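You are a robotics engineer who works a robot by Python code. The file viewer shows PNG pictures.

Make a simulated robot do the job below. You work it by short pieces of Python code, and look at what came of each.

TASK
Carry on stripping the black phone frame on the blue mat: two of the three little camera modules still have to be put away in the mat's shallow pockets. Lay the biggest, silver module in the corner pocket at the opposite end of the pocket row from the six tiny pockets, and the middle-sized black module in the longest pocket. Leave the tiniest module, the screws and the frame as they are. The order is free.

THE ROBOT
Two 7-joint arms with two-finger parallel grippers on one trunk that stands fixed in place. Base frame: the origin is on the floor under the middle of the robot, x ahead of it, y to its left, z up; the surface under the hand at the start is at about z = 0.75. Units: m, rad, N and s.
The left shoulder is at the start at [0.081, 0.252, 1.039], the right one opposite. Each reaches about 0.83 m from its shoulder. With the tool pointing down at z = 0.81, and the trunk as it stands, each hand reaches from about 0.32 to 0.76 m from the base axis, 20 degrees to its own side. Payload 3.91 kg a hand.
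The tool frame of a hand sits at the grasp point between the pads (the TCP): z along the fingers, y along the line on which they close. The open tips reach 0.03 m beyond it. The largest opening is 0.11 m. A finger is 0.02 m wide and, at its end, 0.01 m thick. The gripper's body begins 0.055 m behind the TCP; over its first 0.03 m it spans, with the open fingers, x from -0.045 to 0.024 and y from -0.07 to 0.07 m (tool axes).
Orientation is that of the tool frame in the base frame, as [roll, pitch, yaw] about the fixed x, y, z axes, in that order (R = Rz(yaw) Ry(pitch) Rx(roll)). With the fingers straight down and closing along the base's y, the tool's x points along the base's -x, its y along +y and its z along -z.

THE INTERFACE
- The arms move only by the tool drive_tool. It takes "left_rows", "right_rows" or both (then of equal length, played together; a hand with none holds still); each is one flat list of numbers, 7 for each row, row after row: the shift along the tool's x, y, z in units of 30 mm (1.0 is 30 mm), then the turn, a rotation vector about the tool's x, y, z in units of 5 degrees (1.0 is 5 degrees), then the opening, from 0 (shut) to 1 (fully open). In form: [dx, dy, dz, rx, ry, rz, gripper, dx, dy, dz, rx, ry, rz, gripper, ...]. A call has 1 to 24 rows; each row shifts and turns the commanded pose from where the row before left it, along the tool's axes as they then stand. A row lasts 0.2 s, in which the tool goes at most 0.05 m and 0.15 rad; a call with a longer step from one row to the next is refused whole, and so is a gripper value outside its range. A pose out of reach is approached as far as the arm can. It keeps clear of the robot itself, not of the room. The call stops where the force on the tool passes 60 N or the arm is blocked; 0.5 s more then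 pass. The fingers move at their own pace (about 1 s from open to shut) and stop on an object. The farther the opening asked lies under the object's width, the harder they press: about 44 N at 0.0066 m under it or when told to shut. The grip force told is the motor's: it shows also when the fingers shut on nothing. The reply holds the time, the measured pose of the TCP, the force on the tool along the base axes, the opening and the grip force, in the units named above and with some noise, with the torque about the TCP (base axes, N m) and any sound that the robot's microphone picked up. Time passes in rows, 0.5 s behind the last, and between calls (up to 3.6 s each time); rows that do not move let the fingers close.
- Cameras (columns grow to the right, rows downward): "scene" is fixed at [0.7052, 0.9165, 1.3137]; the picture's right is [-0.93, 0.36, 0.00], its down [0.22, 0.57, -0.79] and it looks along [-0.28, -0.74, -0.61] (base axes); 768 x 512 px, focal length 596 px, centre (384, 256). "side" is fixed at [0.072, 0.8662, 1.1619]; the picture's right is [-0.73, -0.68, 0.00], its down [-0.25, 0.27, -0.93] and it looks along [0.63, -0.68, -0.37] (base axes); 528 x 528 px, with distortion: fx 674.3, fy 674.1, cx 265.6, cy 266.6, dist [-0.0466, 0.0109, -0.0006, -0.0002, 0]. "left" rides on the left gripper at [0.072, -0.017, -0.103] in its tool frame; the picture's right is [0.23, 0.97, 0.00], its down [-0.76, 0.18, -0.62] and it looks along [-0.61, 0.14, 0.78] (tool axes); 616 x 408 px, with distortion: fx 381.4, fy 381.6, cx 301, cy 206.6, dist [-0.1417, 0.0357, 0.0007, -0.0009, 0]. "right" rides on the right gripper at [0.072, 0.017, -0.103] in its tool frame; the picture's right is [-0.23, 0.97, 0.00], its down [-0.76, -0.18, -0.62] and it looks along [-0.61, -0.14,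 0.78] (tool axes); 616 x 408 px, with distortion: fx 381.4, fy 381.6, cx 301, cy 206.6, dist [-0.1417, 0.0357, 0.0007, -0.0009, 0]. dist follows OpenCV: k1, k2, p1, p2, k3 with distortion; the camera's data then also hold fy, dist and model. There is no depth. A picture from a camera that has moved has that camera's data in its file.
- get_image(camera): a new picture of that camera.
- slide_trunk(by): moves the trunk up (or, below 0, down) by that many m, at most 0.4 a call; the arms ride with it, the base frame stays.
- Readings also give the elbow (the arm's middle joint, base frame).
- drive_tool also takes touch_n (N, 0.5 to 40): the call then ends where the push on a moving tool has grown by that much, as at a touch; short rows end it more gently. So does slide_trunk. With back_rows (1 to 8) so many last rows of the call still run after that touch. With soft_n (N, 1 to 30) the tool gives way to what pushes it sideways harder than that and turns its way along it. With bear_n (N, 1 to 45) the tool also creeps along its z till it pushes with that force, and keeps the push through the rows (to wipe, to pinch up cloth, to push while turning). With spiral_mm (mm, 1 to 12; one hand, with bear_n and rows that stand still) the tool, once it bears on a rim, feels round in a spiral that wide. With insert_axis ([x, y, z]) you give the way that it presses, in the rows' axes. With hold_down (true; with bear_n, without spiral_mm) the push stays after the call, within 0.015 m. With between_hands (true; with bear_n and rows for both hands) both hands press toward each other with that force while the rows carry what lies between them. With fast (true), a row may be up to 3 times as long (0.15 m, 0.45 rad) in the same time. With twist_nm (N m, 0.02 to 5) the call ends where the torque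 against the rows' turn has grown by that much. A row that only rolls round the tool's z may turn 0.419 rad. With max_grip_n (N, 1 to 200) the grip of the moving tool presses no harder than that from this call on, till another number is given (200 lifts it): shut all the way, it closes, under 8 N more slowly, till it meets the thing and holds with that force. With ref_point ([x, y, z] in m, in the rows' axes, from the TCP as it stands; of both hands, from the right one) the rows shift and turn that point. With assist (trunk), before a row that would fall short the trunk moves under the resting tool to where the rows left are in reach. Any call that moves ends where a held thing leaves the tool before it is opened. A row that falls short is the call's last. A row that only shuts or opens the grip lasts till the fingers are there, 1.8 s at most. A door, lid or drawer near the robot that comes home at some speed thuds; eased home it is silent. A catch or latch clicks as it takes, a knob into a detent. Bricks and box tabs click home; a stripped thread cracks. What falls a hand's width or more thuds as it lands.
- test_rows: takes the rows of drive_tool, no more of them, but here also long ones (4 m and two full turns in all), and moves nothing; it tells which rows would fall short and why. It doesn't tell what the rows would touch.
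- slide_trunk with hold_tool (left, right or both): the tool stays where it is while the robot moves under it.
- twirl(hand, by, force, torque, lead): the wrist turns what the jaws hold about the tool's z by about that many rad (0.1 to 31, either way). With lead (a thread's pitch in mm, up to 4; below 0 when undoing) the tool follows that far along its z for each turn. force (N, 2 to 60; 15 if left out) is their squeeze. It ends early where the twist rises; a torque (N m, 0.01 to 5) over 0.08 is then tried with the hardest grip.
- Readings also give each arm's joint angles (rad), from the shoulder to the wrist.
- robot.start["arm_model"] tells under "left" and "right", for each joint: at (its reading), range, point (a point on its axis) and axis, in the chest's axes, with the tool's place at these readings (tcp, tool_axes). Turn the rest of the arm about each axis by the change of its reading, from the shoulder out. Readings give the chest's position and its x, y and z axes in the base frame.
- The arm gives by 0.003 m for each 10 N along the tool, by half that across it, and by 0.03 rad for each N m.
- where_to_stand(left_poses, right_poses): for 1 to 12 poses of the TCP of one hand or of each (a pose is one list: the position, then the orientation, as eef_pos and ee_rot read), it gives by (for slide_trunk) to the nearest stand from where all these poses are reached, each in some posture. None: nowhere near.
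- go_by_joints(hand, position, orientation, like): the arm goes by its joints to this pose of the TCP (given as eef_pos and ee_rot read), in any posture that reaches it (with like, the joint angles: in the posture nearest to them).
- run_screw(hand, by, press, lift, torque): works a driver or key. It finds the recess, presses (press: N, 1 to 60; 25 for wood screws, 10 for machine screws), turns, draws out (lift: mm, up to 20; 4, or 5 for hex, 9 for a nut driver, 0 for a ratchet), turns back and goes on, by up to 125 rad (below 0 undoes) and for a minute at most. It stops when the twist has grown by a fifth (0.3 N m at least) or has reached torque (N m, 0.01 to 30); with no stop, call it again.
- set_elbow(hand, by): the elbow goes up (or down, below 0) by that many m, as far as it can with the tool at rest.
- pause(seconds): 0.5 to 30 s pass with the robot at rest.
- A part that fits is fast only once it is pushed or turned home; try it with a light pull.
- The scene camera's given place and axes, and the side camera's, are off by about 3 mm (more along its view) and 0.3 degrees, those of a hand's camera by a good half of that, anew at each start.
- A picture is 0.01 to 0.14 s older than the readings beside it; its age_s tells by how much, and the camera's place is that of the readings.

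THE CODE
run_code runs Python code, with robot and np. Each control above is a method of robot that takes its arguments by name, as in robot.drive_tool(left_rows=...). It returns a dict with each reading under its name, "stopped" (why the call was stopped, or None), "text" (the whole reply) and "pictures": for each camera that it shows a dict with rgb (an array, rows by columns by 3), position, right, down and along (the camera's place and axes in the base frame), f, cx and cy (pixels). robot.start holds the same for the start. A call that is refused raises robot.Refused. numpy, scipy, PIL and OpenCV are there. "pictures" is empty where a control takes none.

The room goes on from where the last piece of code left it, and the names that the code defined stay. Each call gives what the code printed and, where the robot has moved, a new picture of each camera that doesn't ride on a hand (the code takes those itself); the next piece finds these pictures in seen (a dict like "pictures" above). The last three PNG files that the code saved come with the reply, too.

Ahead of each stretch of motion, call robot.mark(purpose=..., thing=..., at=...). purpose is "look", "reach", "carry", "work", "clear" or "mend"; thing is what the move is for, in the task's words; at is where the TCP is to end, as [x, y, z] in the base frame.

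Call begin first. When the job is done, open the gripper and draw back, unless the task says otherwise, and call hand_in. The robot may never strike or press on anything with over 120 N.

Request:
begin()

```text
The code runs in /workdir/runs/start0.
t: 0.0
left_eef_pos: [0.3633, 0.474, 1.0213]
left_ee_rot: [3.142, -0.001, -3.141]
left_force: [-0.2, -0.2, 0.1]
left_wrist_torque: [-0.04, 0.03, 0.0]
left_gripper_width: 0.1101
left_grasp_force: 0.1
left_joint angles: [0.908, 1.909, -0.012, 1.99, 2.002, -1.721, 0.394]
left_elbow: [0.0744, 0.5634, 1.1513]
right_eef_pos: [0.4955, 0.0483, 1.0111]
right_ee_rot: [-3.141, 0.0, -3.141]
right_force: [-0.7, -0.6, -0.5]
right_wrist_torque: [0.0, -0.03, -0.02]
right_gripper_width: 0.1101
right_grasp_force: 0.0
right_joint angles: [2.349, 0.028, -1.318, 1.347, -1.435, 1.862, -1.778]
right_elbow: [0.4077, -0.2296, 1.1132]
trunk travel left (down, up): [-0.3, 0.214]
chest position: [0.0651, -0.0008, 1.0483]
chest axes: [[0.8328, 0.0, -0.5536], [0.0, 1.0, 0.0], [0.5536, 0.0, 0.8328]]
at 0 s; pictures: scene, side
```

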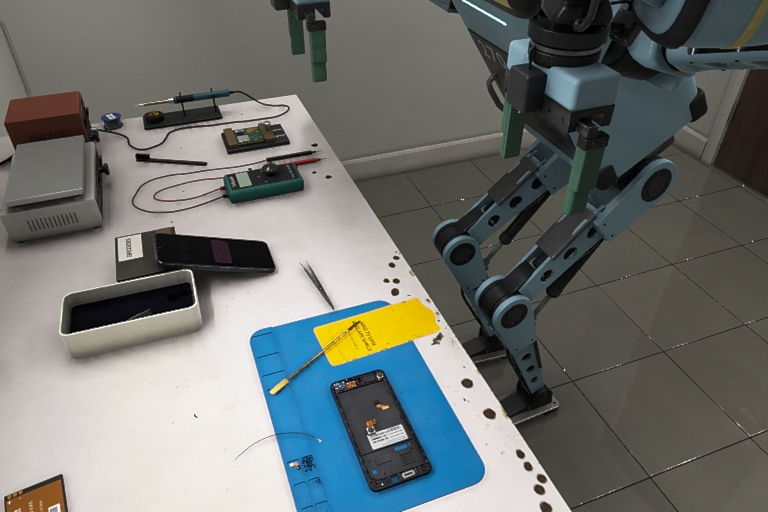

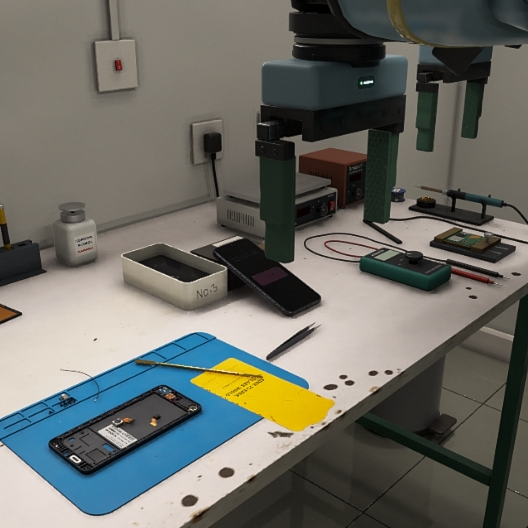

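```python
from PIL import Image
import cv2
print(robot.start.keys())
P=robot.start['pictures']
for k,v in P.items():
    print(k,{a:(b if a!='rgb' else b.shape) for a,b in v.items()})
def crop(rgb,box,s,name):
    im=Image.fromarray(rgb).crop(box); im=im.resize((im.width*s,im.height*s),Image.BICUBIC); im.save(name)
crop(P['scene']['rgb'],(230,280,510,512),4,'a.png')
crop(P['side']['rgb'],(0,320,340,528),4,'b.png')
r=robot.get_image(camera='left')
print(r['text'])
print({a:(b if a!='rgb' else b.shape) for a,b in r['pictures']['left'].items()})
Image.fromarray(r['pictures']['left']['rgb']).resize((1232,816),Image.BICUBIC).save('c.png')
L0=r['pictures']['left']
```

```text
dict_keys(['stopped', 'text', 't', 'left_eef_pos', 'left_ee_rot', 'left_force', 'left_wrist_torque', 'left_gripper_width', 'left_grasp_force', 'left_joint angles', 'left_elbow', 'right_eef_pos', 'right_ee_rot', 'right_force', 'right_wrist_torque', 'right_gripper_width', 'right_grasp_force', 'right_joint angles', 'right_elbow', 'trunk travel left (down, up)', 'chest position', 'chest axes', 'pictures', 'arm_model'])
scene {'position': array([0.7052, 0.9165, 1.3137]), 'right': array([-0.933 ,  0.3598,  0.    ]), 'down': array([ 0.2201,  0.5709, -0.791 ]), 'along': array([-0.2846, -0.738 , -0.6118]), 'f': 596.5, 'cx': 384.0, 'cy': 256.0, 'age_s': 0.119, 'rgb': (512, 768, 3)}
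right {'position': array([0.4237, 0.0646, 1.1155]), 'right': array([0.2283, 0.9736, 0.0017]), 'down': array([ 0.7613, -0.1796,  0.6229]), 'along': array([ 0.6068, -0.1409, -0.7823]), 'f': 381.4, 'cx': 301.0, 'cy': 206.6, 'fy': 381.6, 'dist': array([-0.1417,  0.0357,  0.0007, -0.0009,  0.    ]), 'model': 'radial', 'age_s': 0.138, 'rgb': (408, 616, 3)}
left {'position': array([0.2923, 0.4585, 1.1247]), 'right': array([-0.2271,  0.9739, -0.0014]), 'down': array([0.7623, 0.1786, 0.6221]), 'along': array([ 0.6061,  0.1403, -0.783 ]), 'f': 381.4, 'cx': 301.0, 'cy': 206.6, 'fy': 381.6, 'dist': array([-0.1417,  0.0357,  0.0007, -0.0009,  0.    ]), 'model': 'radial', 'age_s': 0.114, 'rgb': (408, 616, 3)}
side {'position': array([0.072 , 0.8662, 1.1619]), 'right': array([-0.7347, -0.6784,  0.    ]), 'down': array([-0.2517,  0.2726, -0.9286]), 'along': array([ 0.63  , -0.6822, -0.3711]), 'f': 674.3, 'cx': 265.6, 'cy': 266.6, 'fy': 674.1, 'dist': array([-0.0466,  0.0109, -0.0006, -0.0002,  0.    ]), 'model': 'radial', 'age_s': 0.125, 'rgb': (528, 528, 3)}
taken
{'position': array([0.2923, 0.4585, 1.1247]), 'right': array([-0.2271,  0.9739, -0.0014]), 'down': array([0.7623, 0.1786, 0.6221]), 'along': array([ 0.6061,  0.1403, -0.783 ]), 'f': 381.4, 'cx': 301.0, 'cy': 206.6, 'fy': 381.6, 'dist': array([-0.1417,  0.0357,  0.0007, -0.0009,  0.    ]), 'model': 'radial', 'age_s': 0.114, 'rgb': (408, 616, 3)}
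at 0 s; pictures: a.png, b.png, c.png
```

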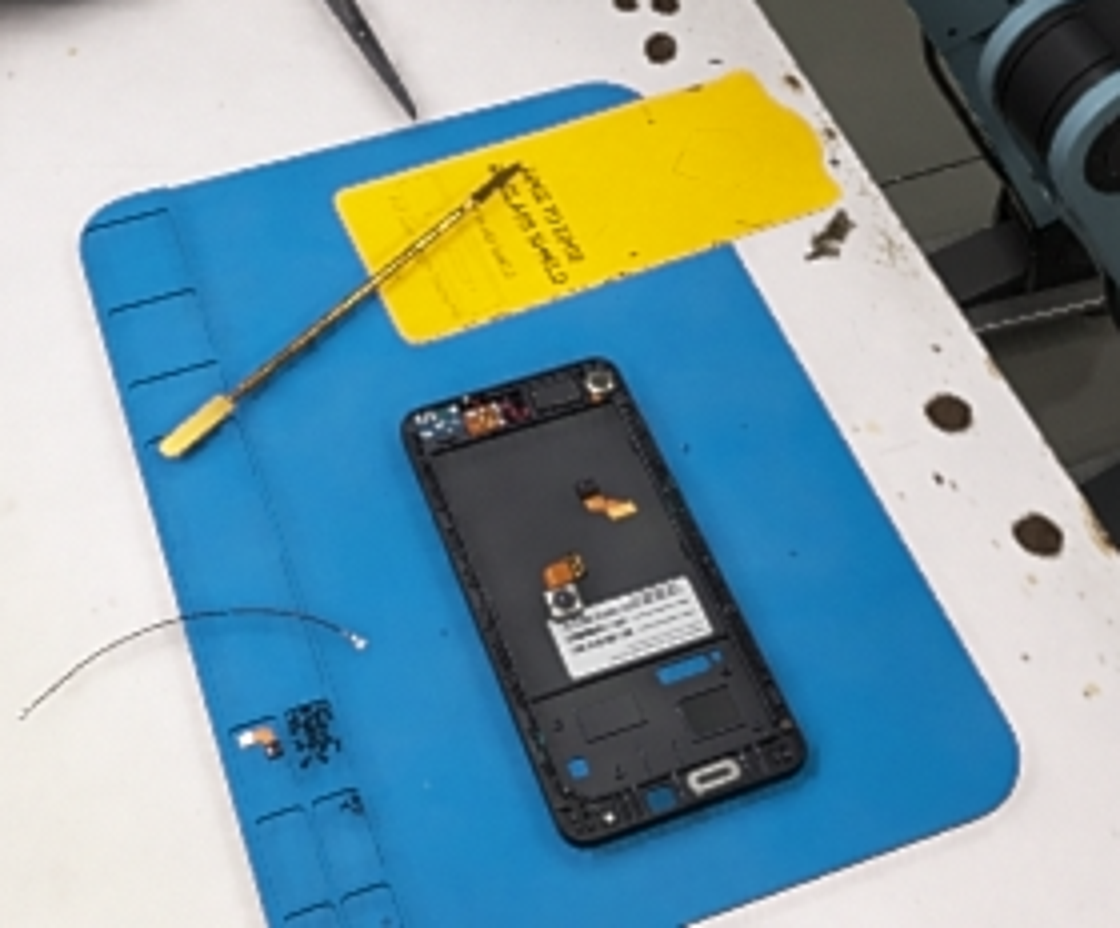

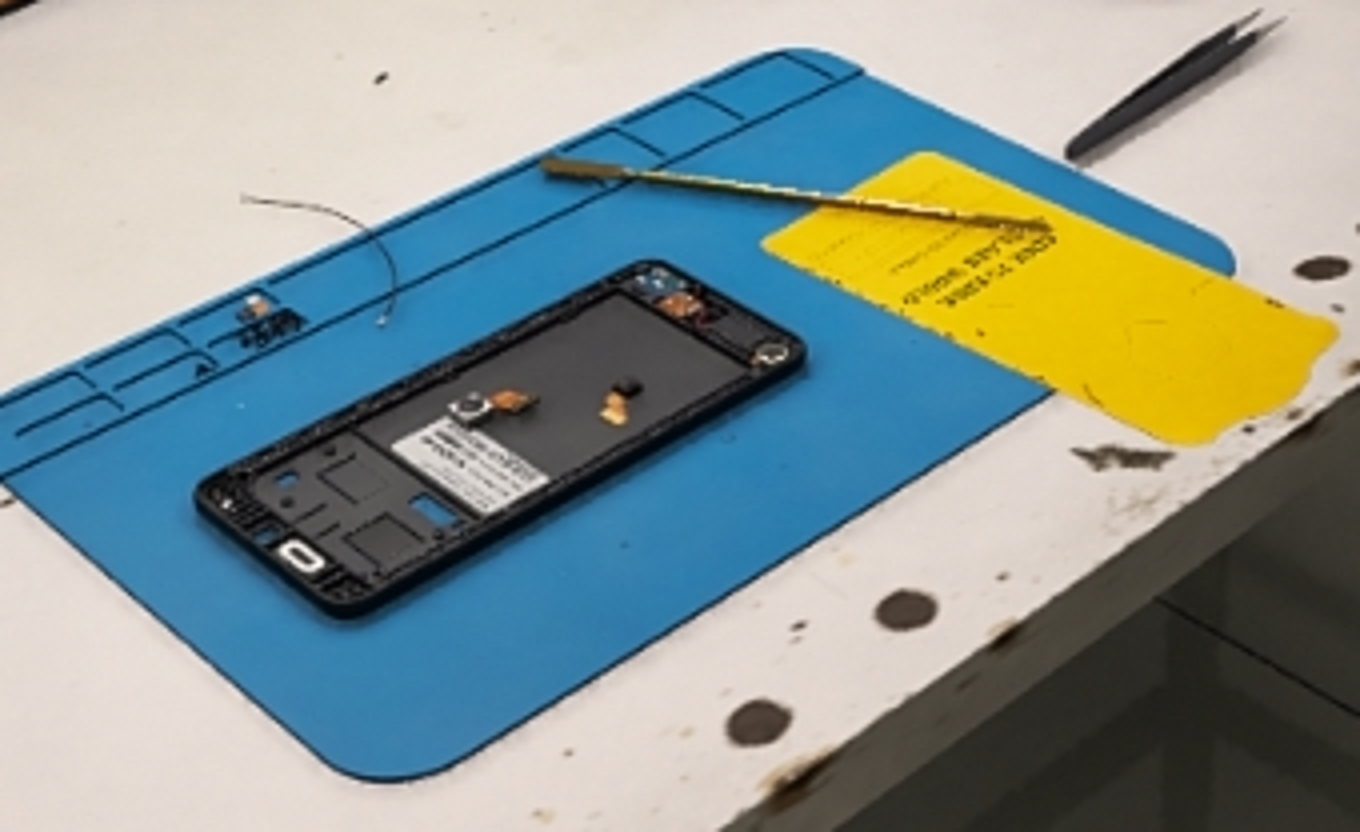

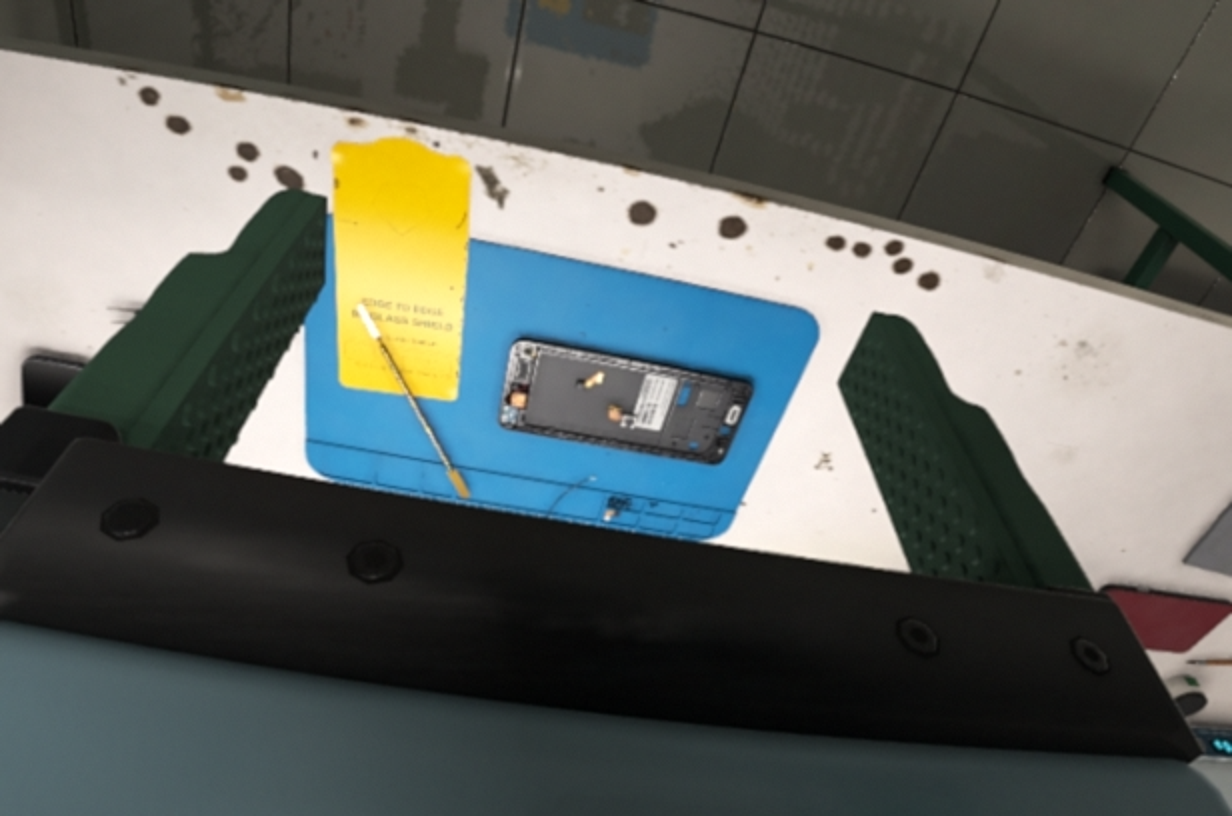

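```python
def grab(cam,n=6):
    ims=[];
    for i in range(n):
        p=robot.get_image(camera=cam)['pictures'][cam]; ims.append(p['rgb'].astype(np.float32))
    p=dict(p); p['rgb']=np.clip(np.mean(ims,0),0,255).astype(np.uint8); return p
def KD(p):
    K=np.array([[p['f'],0,p['cx']],[0,p.get('fy',p['f']),p['cy']],[0,0,1.]])
    D=np.array(p.get('dist',np.zeros(5)),float); return K,D
def Rm(p): return np.array([p['right'],p['down'],p['along']],float)
def ray(p,uv):
    K,D=KD(p); q=cv2.undistortPointsIter(np.array([[uv]],float),K,D,None,None,(3,50,1e-9))[0,0]
    d=Rm(p).T@np.array([q[0],q[1],1.]); return np.array(p['position'],float),d/np.linalg.norm(d)
def onz(p,uv,z):
    o,d=ray(p,uv); return o+d*(z-o[2])/d[2]
def proj(p,X):
    X=np.atleast_2d(np.array(X,float)); K,D=KD(p); c=(X-np.array(p['position']))@Rm(p).T
    x=c[:,0]/c[:,2];y=c[:,1]/c[:,2];r2=x*x+y*y
    k=1+D[0]*r2+D[1]*r2**2+D[4]*r2**3
    xd=x*k+2*D[2]*x*y+D[3]*(r2+2*x*x); yd=y*k+D[2]*(r2+2*y*y)+2*D[3]*x*y
    return np.stack([K[0,0]*xd+K[0,2],K[1,1]*yd+K[1,2]],1)
def tri(obs):
    A=np.zeros((3,3));b=np.zeros(3)
    for p,uv in obs:
        o,d=ray(p,uv);M=np.eye(3)-np.outer(d,d);A+=M;b+=M@o
    X=np.linalg.solve(A,b)
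    return X,[ (proj(p,X)[0]-uv).round(1) for p,uv in obs]
def ortho(p,xr,yr,z,res=0.0003,name=None,grid=0.01):
    # picture up = +x, picture left = +y
    xs=np.arange(xr[1],xr[0],-res); ys=np.arange(yr[1],yr[0],-res)
    X,Y=np.meshgrid(xs,ys,indexing='ij')
    uv=proj(p,np.stack([X.ravel(),Y.ravel(),np.full(X.size,z)],1)).reshape(X.shape+(2,)).astype(np.float32)
    im=cv2.remap(p['rgb'],uv[...,0],uv[...,1],cv2.INTER_CUBIC)
    im=np.ascontiguousarray(im)
    if grid:
        for x in np.arange(np.ceil(xr[0]/grid)*grid,xr[1],grid):
            r=int(round((xr[1]-x)/res)); cv2.line(im,(0,r),(10,r),(255,0,0),1); cv2.putText(im,'%.3f'%x,(12,r+4),0,0.4,(255,0,0),1)
        for y in np.arange(np.ceil(yr[0]/grid)*grid,yr[1],grid):
            c=int(round((yr[1]-y)/res)); cv2.line(im,(c,0),(c,10),(255,0,0),1); cv2.putText(im,'%.3f'%y,(c-16,22+12*(int(round(y/grid))%2)),0,0.35,(255,0,0),1)
    if name: Image.fromarray(im).save(name)
    return im
S0=grab('scene');D0=grab('side');L0=grab('left')
def sc(u,v): return (230+u/4-0.5+0.125,280+v/4-0.5+0.125)
def sd(u,v): return (u/4-0.375,320+v/4-0.375)
def lf(u,v): return (u/2-0.25,v/2-0.25)
for n,a,b,c in [('spot1',sc(948,412),sd(906,610),lf(642,212)),('spot2',sc(1037,535),sd(758,722),lf(733,227)),
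   ('silver',sc(564,600),sd(469,406),lf(628,420)),('black',sc(587,490),sd(627,386),lf(581,383)),('speaker',sc(713,775),sd(301,556),lf(733,414)),
   ('yellowcorner',sc(412,343),sd(763,245),lf(457,400))]:
    print(n,tri([(S0,a),(D0,b)]),tri([(S0,a),(D0,b),(L0,c)]))
ortho(S0,(0.36,0.66),(0.25,0.65),0.752,0.0003,'a.png',0.02)
ortho(D0,(0.36,0.66),(0.25,0.65),0.752,0.0003,'b.png',0.02)
ortho(L0,(0.36,0.66),(0.25,0.65),0.752,0.0003,'c.png',0.02);
```

```text
spot1 (array([0.44352366, 0.5148234 , 0.75517345]), [array([0.8, 3. ]), array([ 2.3, -3.2])]) (array([0.44382178, 0.51462016, 0.75514129]), [array([0.5, 3. ]), array([ 2.2, -3.4]), array([ 0.4, -0.4])])
spot2 (array([0.44023597, 0.56346148, 0.75480234]), [array([0.9, 3. ]), array([ 2.4, -3.1])]) (array([0.44064378, 0.5632568 , 0.75478691]), [array([0.5, 2.9]), array([ 2.3, -3.5]), array([ 0.4, -0.5])])
silver (array([0.57539095, 0.54173542, 0.7630469 ]), [array([0.8, 3.4]), array([ 2.3, -2.9])]) (array([0.5753942 , 0.54066834, 0.76178928]), [array([0.5, 3.3]), array([ 3.3, -2.3]), array([0.5, 0.7])])
black (array([0.55577694, 0.5067349 , 0.76053272]), [array([0.6, 2.9]), array([ 2. , -2.6])]) (array([0.55560007, 0.50638348, 0.76001102]), [array([0.7, 2.9]), array([ 2.4, -2.2]), array([0.1, 0.5])])
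speaker (array([0.55715533, 0.60344455, 0.76019528]), [array([1. , 3.5]), array([ 2.6, -2.9])]) (array([0.55729567, 0.60276481, 0.75939162]), [array([0.6, 3.4]), array([ 3.2, -2.6]), array([0.5, 0.3])])
yellowcorner (array([0.58572059, 0.43350414, 0.75810877]), [array([0.5, 2.9]), array([ 1.8, -2.5])]) (array([0.58536677, 0.43476051, 0.75891108]), [array([1. , 3.1]), array([ 1.1, -2.6]), array([-0.7, -0.1])])
at 0 s; pictures: a.png, b.png, c.png
```

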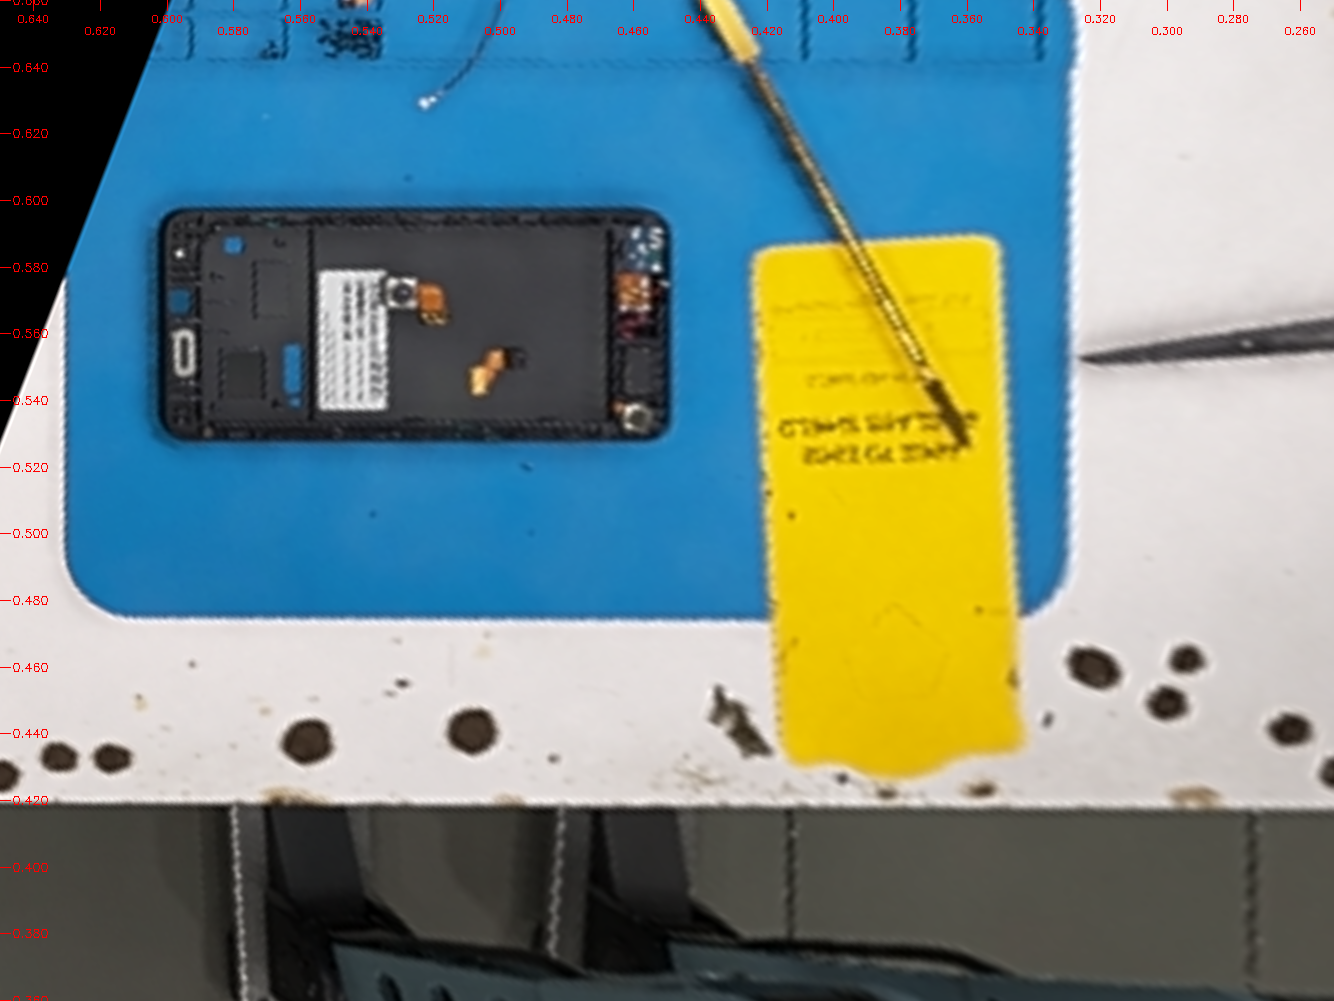

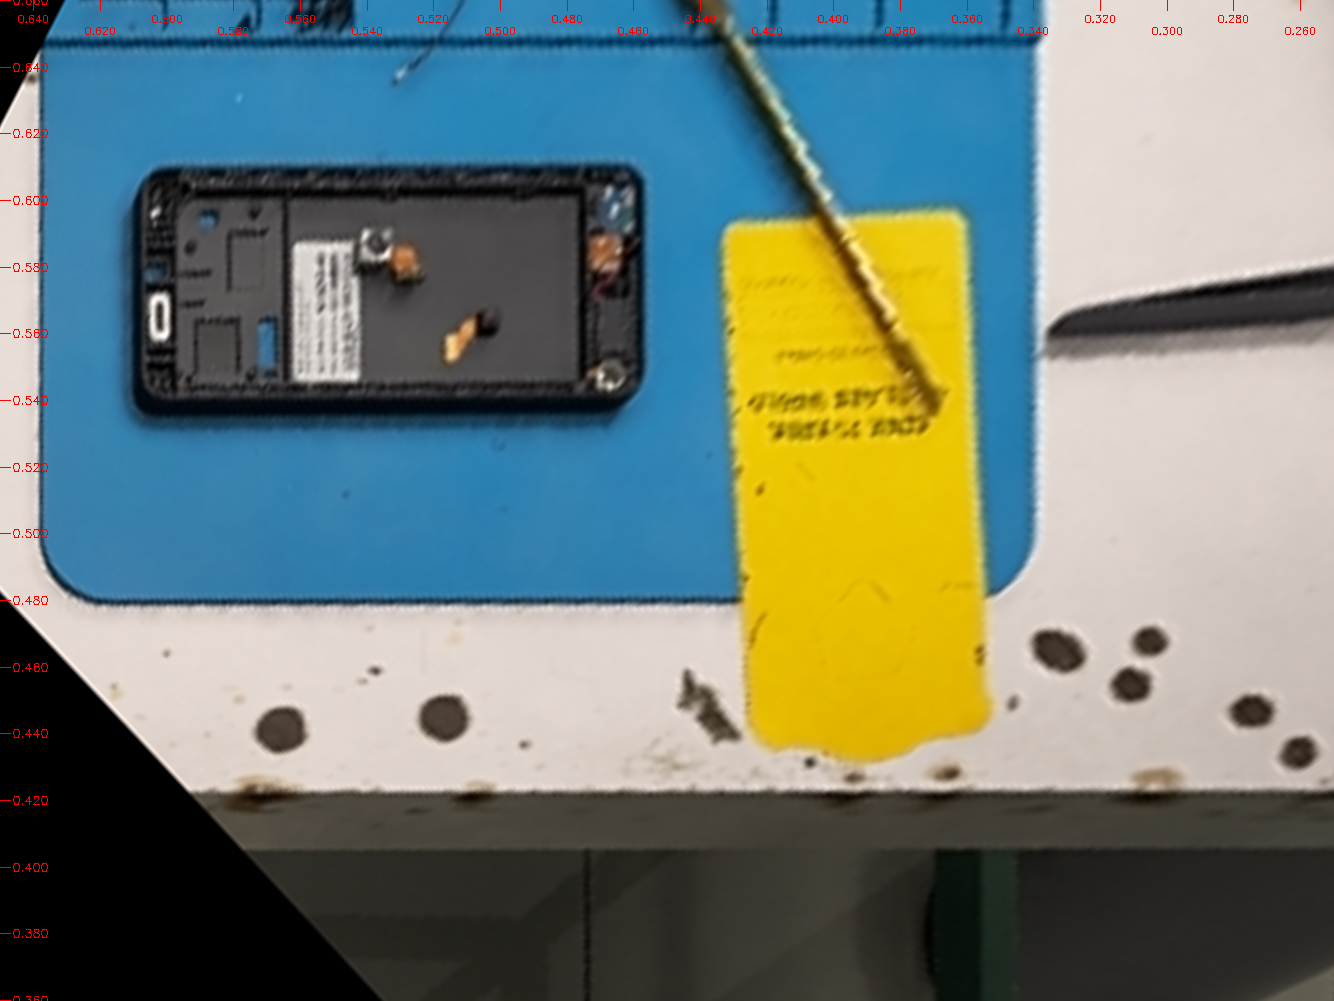

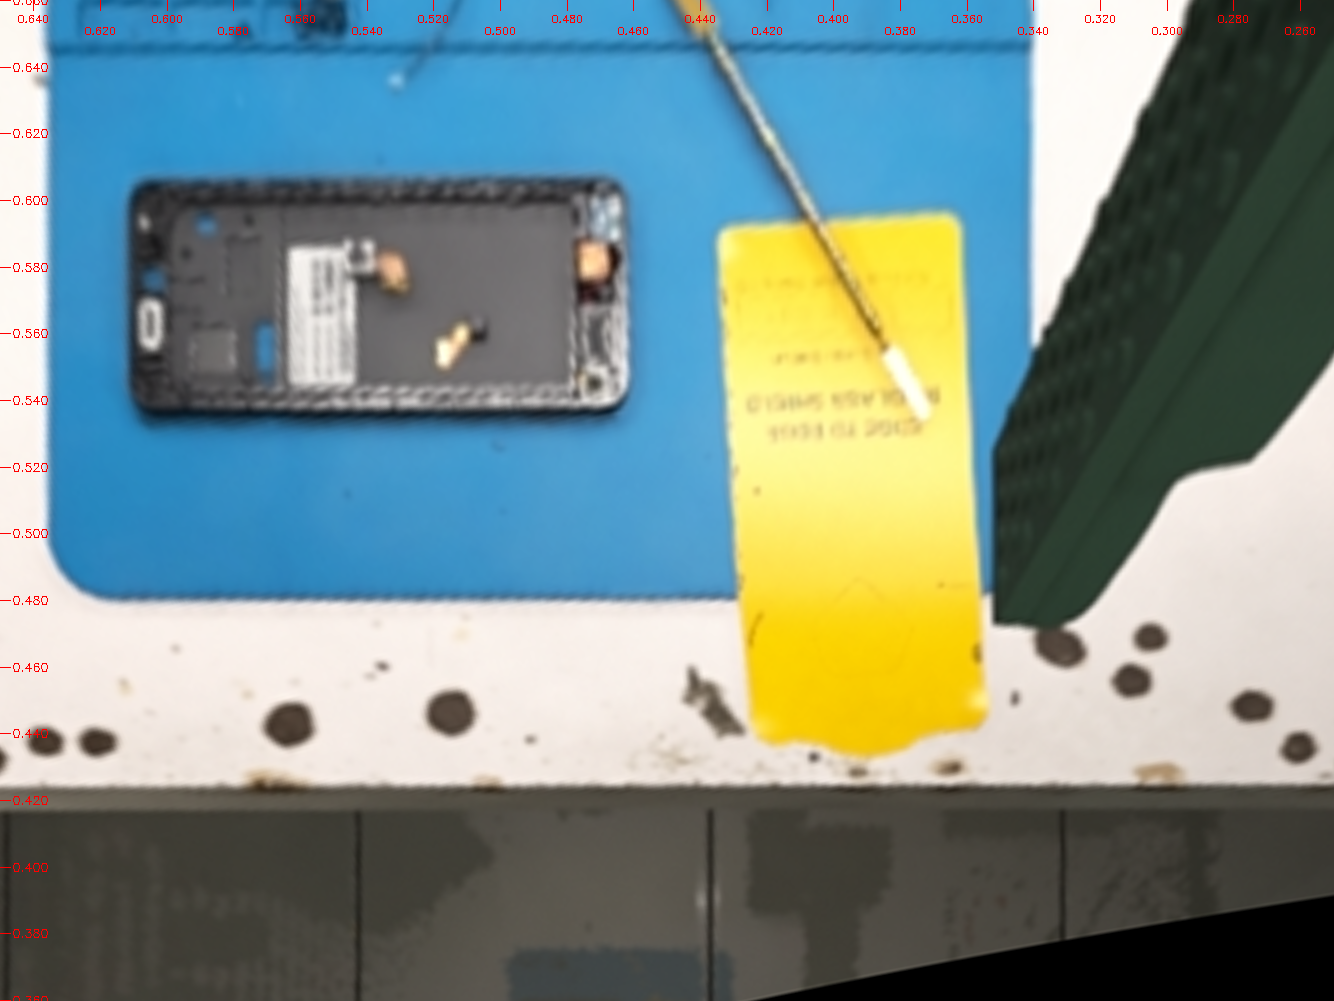

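```python
ortho(S0,(0.60,0.71),(0.31,0.66),0.757,0.00022,'a.png',0.01)
ortho(D0,(0.60,0.71),(0.31,0.66),0.757,0.00022,'b.png',0.01)
ortho(L0,(0.60,0.71),(0.31,0.66),0.757,0.00022,'c.png',0.01);
import json
print(json.dumps(robot.start['arm_model']['left'],default=lambda o:np.array(o).tolist()))
```

```text
{"at": [0.90775, 1.90939, -0.01274, 1.98985, 2.00102, -1.72124, 0.39479], "range": [[-1.15192, 2.96706], [-0.40143, 2.56563], [-2.56563, 2.56563], [0.03491, 2.51327], [-2.86234, 2.86234], [-2.00713, 2.00713], [-3.00197, 3.00197]], "point": [[0.02, 0.182, 0.0], [0.02, 0.252, 0.0], [-0.0061, 0.3462, 0.0204], [-0.0484, 0.566, 0.0915], [0.0187, 0.5546, 0.1685], [0.1602, 0.4752, 0.3001], [0.1906, 0.4752, 0.2543]], "axis": [[0.0, -1.0, 0.0], [0.6156, 0.0, 0.7881], [0.2618, -0.9432, -0.2045], [0.7354, 0.3322, -0.5906], [-0.6775, 0.3799, -0.6298], [-0.3205, -0.9232, -0.2121], [-0.553, 0.0006, 0.8332]], "slides": [false, false, false, false, false, false, false], "tcp": [0.2653, 0.4751, 0.1418], "tool_axes": [[-0.8332, -0.0004, -0.553], [0.0, 1.0, -0.0007], [0.553, -0.0006, -0.8332]]}
at 0 s; pictures: a.png, b.png, c.png
```

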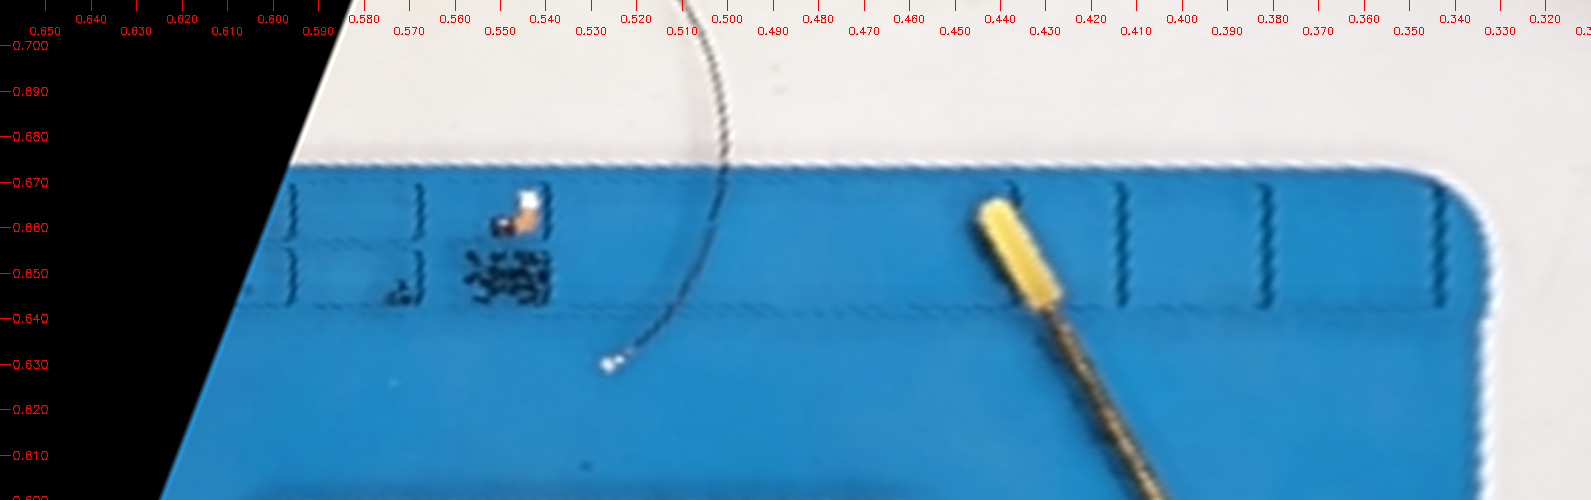

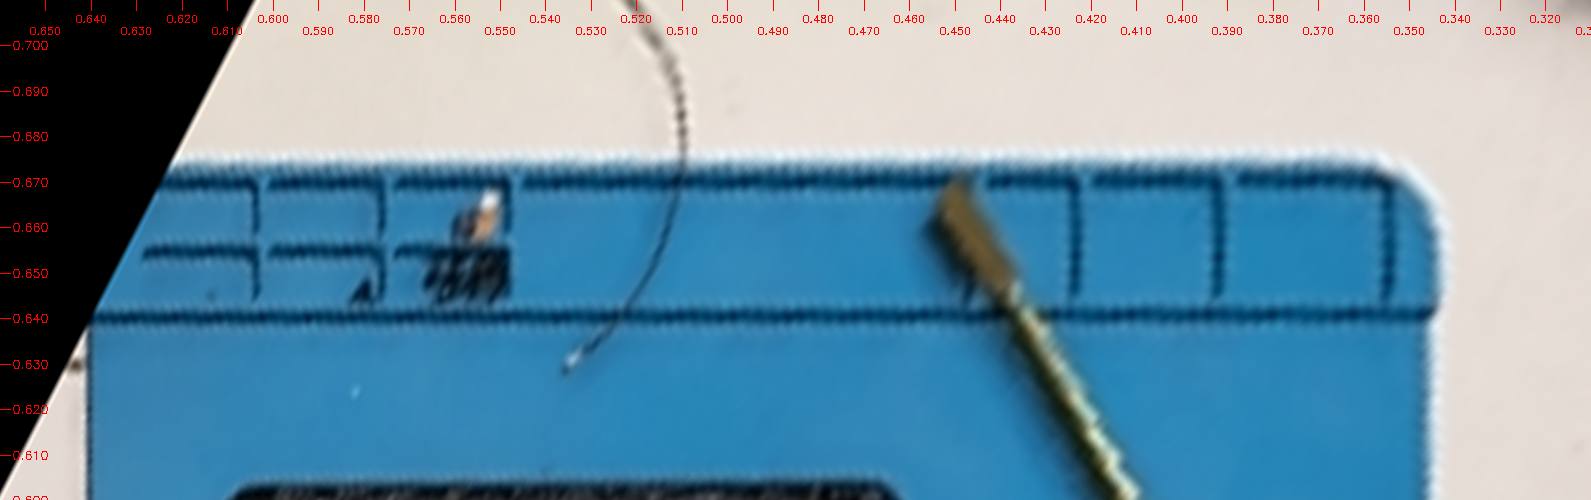

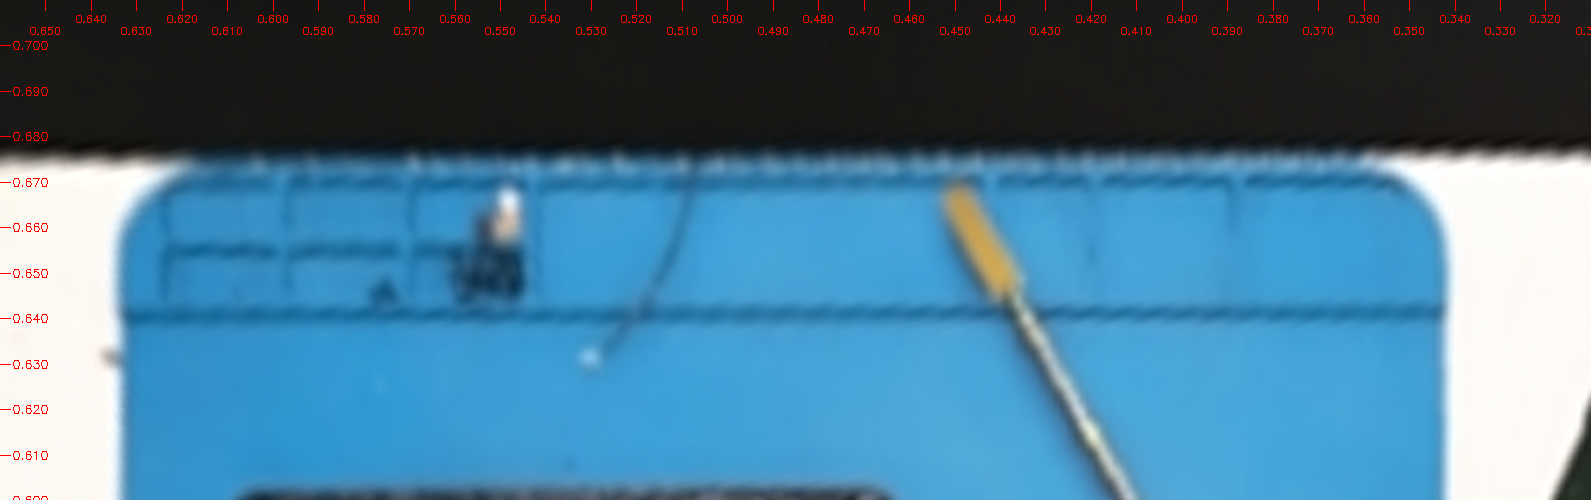

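```python
from scipy.spatial.transform import Rotation as Ro, Slerp
R0=np.diag([-1.,1,-1])
def Ryaw(deg): return Ro.from_euler('z',deg,degrees=True).as_matrix()@R0
def eul(R): return Ro.from_matrix(R).as_euler('xyz').tolist()
st=robot.start
cmd={'p':np.array(st['left_eef_pos']),'R':Ro.from_euler('xyz',st['left_ee_rot']).as_matrix(),'g':1.0}
def mkrows(poses,p=None,R=None):
    p=cmd['p'].copy() if p is None else np.array(p); R=cmd['R'].copy() if R is None else R
    rows=[]
    for (q,Q,g) in poses:
        d=R.T@(np.array(q)-p)/0.03; w=Ro.from_matrix(R.T@Q).as_rotvec()/np.deg2rad(5)
        rows+=list(d)+list(w)+[float(g)]; p=np.array(q);R=Q
    return [float(x) for x in rows]
wp=[((0.577,0.54,0.83),Ryaw(90),.3),((0.577,0.54,0.785),Ryaw(90),.3),((0.577,0.54,0.82),Ryaw(90),.3),((0.657,0.37,0.81),Ryaw(0),.3),((0.657,0.37,0.783),Ryaw(0),.3),((0.657,0.37,0.82),Ryaw(0),.3),
 ((0.557,0.506,0.82),Ryaw(90),.3),((0.557,0.506,0.785),Ryaw(90),.3),((0.557,0.506,0.82),Ryaw(90),.3),((0.657,0.482,0.81),Ryaw(0),.3),((0.657,0.482,0.783),Ryaw(0),.3)]
print(robot.test_rows(left_rows=mkrows(wp))['text'])
wp2=[(a,Ryaw(-90) if abs(b[0,0])<.1 else b,c) for a,b,c in wp]
print(robot.test_rows(left_rows=mkrows(wp2))['text'])
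print(robot.where_to_stand(left_poses=[list(a)+eul(b) for a,b,c in wp])['text'])
crop(D0['rgb'],(240,120,420,280),6,'a.png')
crop(S0['rgb'],(490,90,620,230),7,'b.png')
```

```text
every row is in reach
every row is in reach
by: -0.2
at 0 s; pictures: scene, side, a.png, b.png
```

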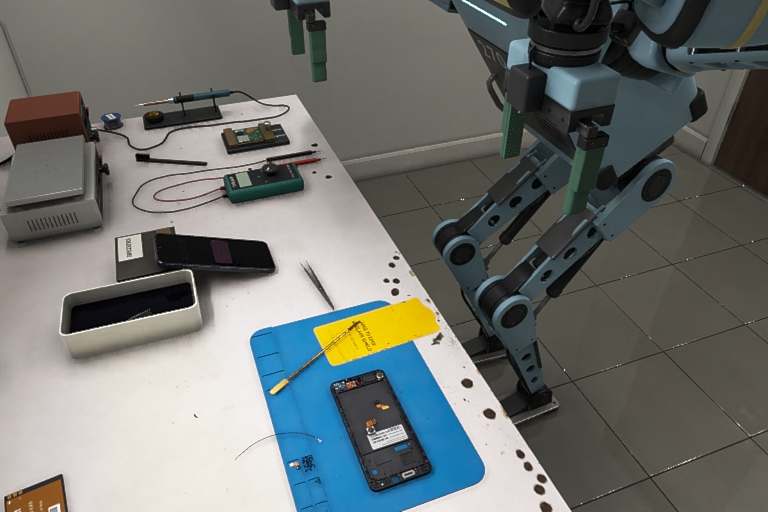

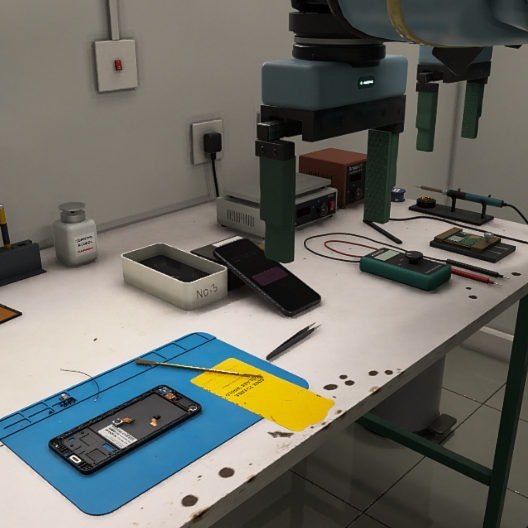

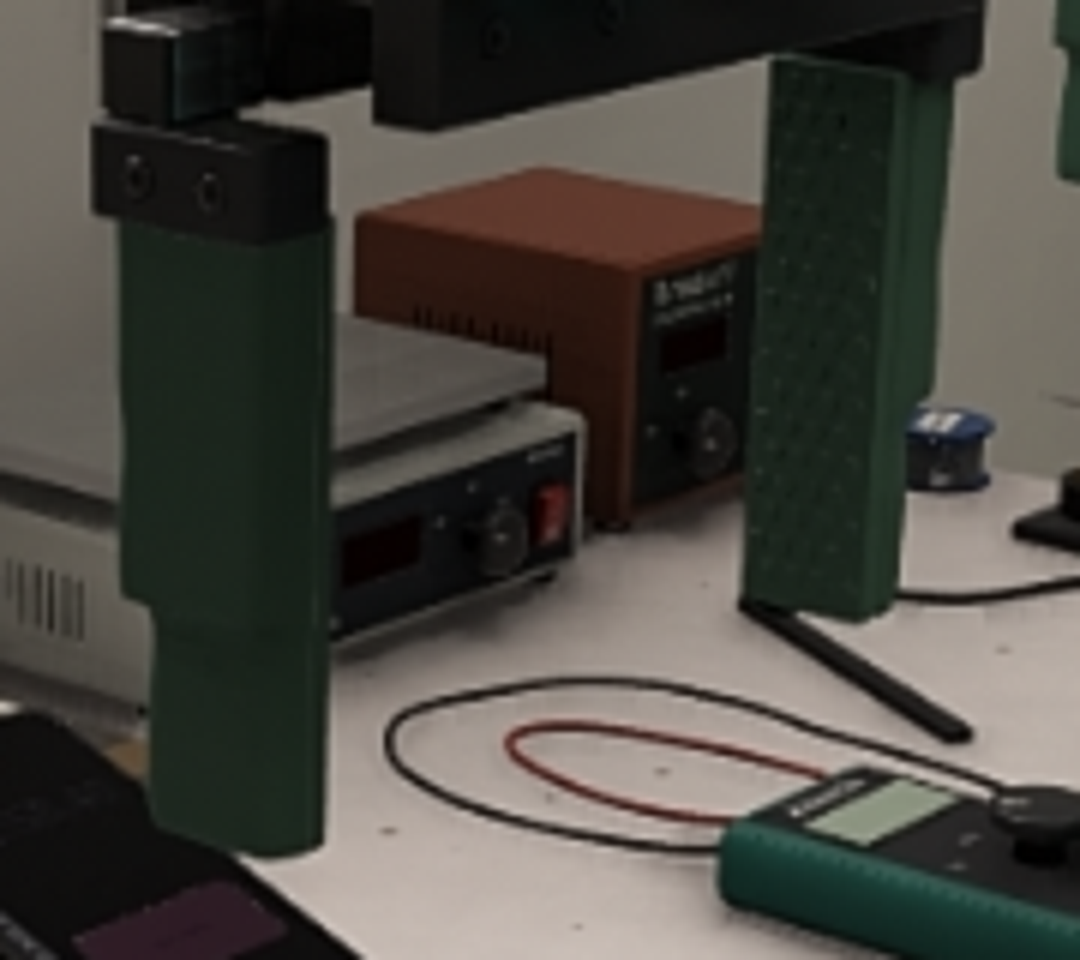

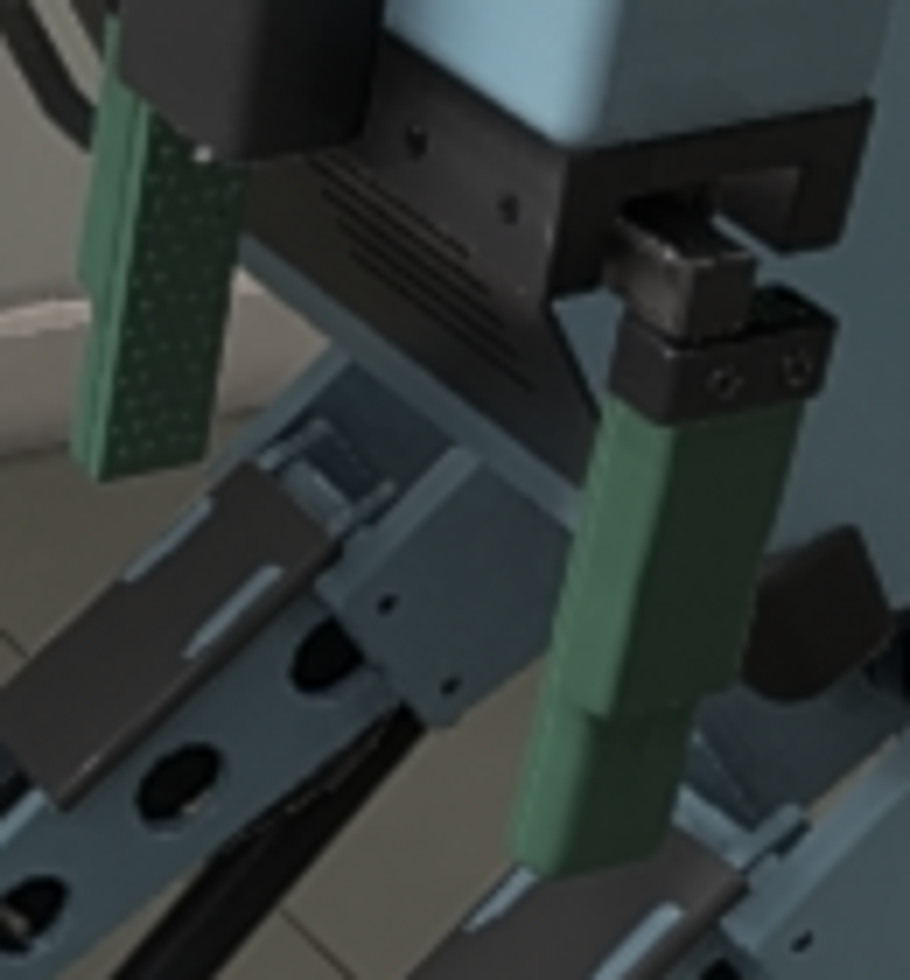

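```python
for q in [(0.665,0.49,0.78),(0.675,0.49,0.78),(0.69,0.49,0.78)]:
    print(q,robot.test_rows(left_rows=mkrows(wp[:-1]+[(q,Ryaw(0),.3)]))['text'])
def tool_pts(r,pts):
    p=np.array(r['left_eef_pos']);R=Ro.from_euler('xyz',r['left_ee_rot']).as_matrix()
    return p+np.array(pts)@R.T
def show(p,box,s,name,pts=None):
    im=np.array(Image.fromarray(p['rgb']).crop(box).resize(((box[2]-box[0])*s,(box[3]-box[1])*s),Image.BICUBIC))
    if pts is not None:
        for u,v in proj(p,pts):
            cv2.circle(im,(int(round((u-box[0]+.5)*s-.5)),int(round((v-box[1]+.5)*s-.5))),2,(255,0,0),-1)
    Image.fromarray(im).save(name)
tips=[(x,y,0.03) for x in(-.01,.01) for y in (-.065,-.055,.055,.065)]
T=tool_pts(st,tips); print(proj(L0,T))
show(L0,(100,70,200,200),8,'a.png',T);show(L0,(400,130,500,260),8,'b.png',T)
```

```text
(0.665, 0.49, 0.78) every row is in reach
(0.675, 0.49, 0.78) left hand would fall short: row 11 (row 11: joint 2 at its end (1 is at the shoulder); short by 0.011 m and 0.0 rad; another posture of the arm reaches the last pose; with assist the robot looks for a place from which the rows are in reach)
(0.69, 0.49, 0.78) left hand would fall short: row 11 (row 11: joint 2 at its end (1 is at the shoulder); short by 0.027 m and 0.0 rad; the last pose is in reach with the trunk moved by -0.1 m; with assist the robot looks for a place from which the rows are in reach)
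[[133.68351497 130.92941646]
 [158.41220301 135.48529213]
 [417.05742867 186.55490131]
 [437.57640221 190.87628359]
 [132.68536691  83.5084359 ]
 [159.32346179  88.4437391 ]
 [436.49313843 147.56298724]
 [458.0978115  152.78103987]]
at 0 s; pictures: scene, side, a.png, b.png
```

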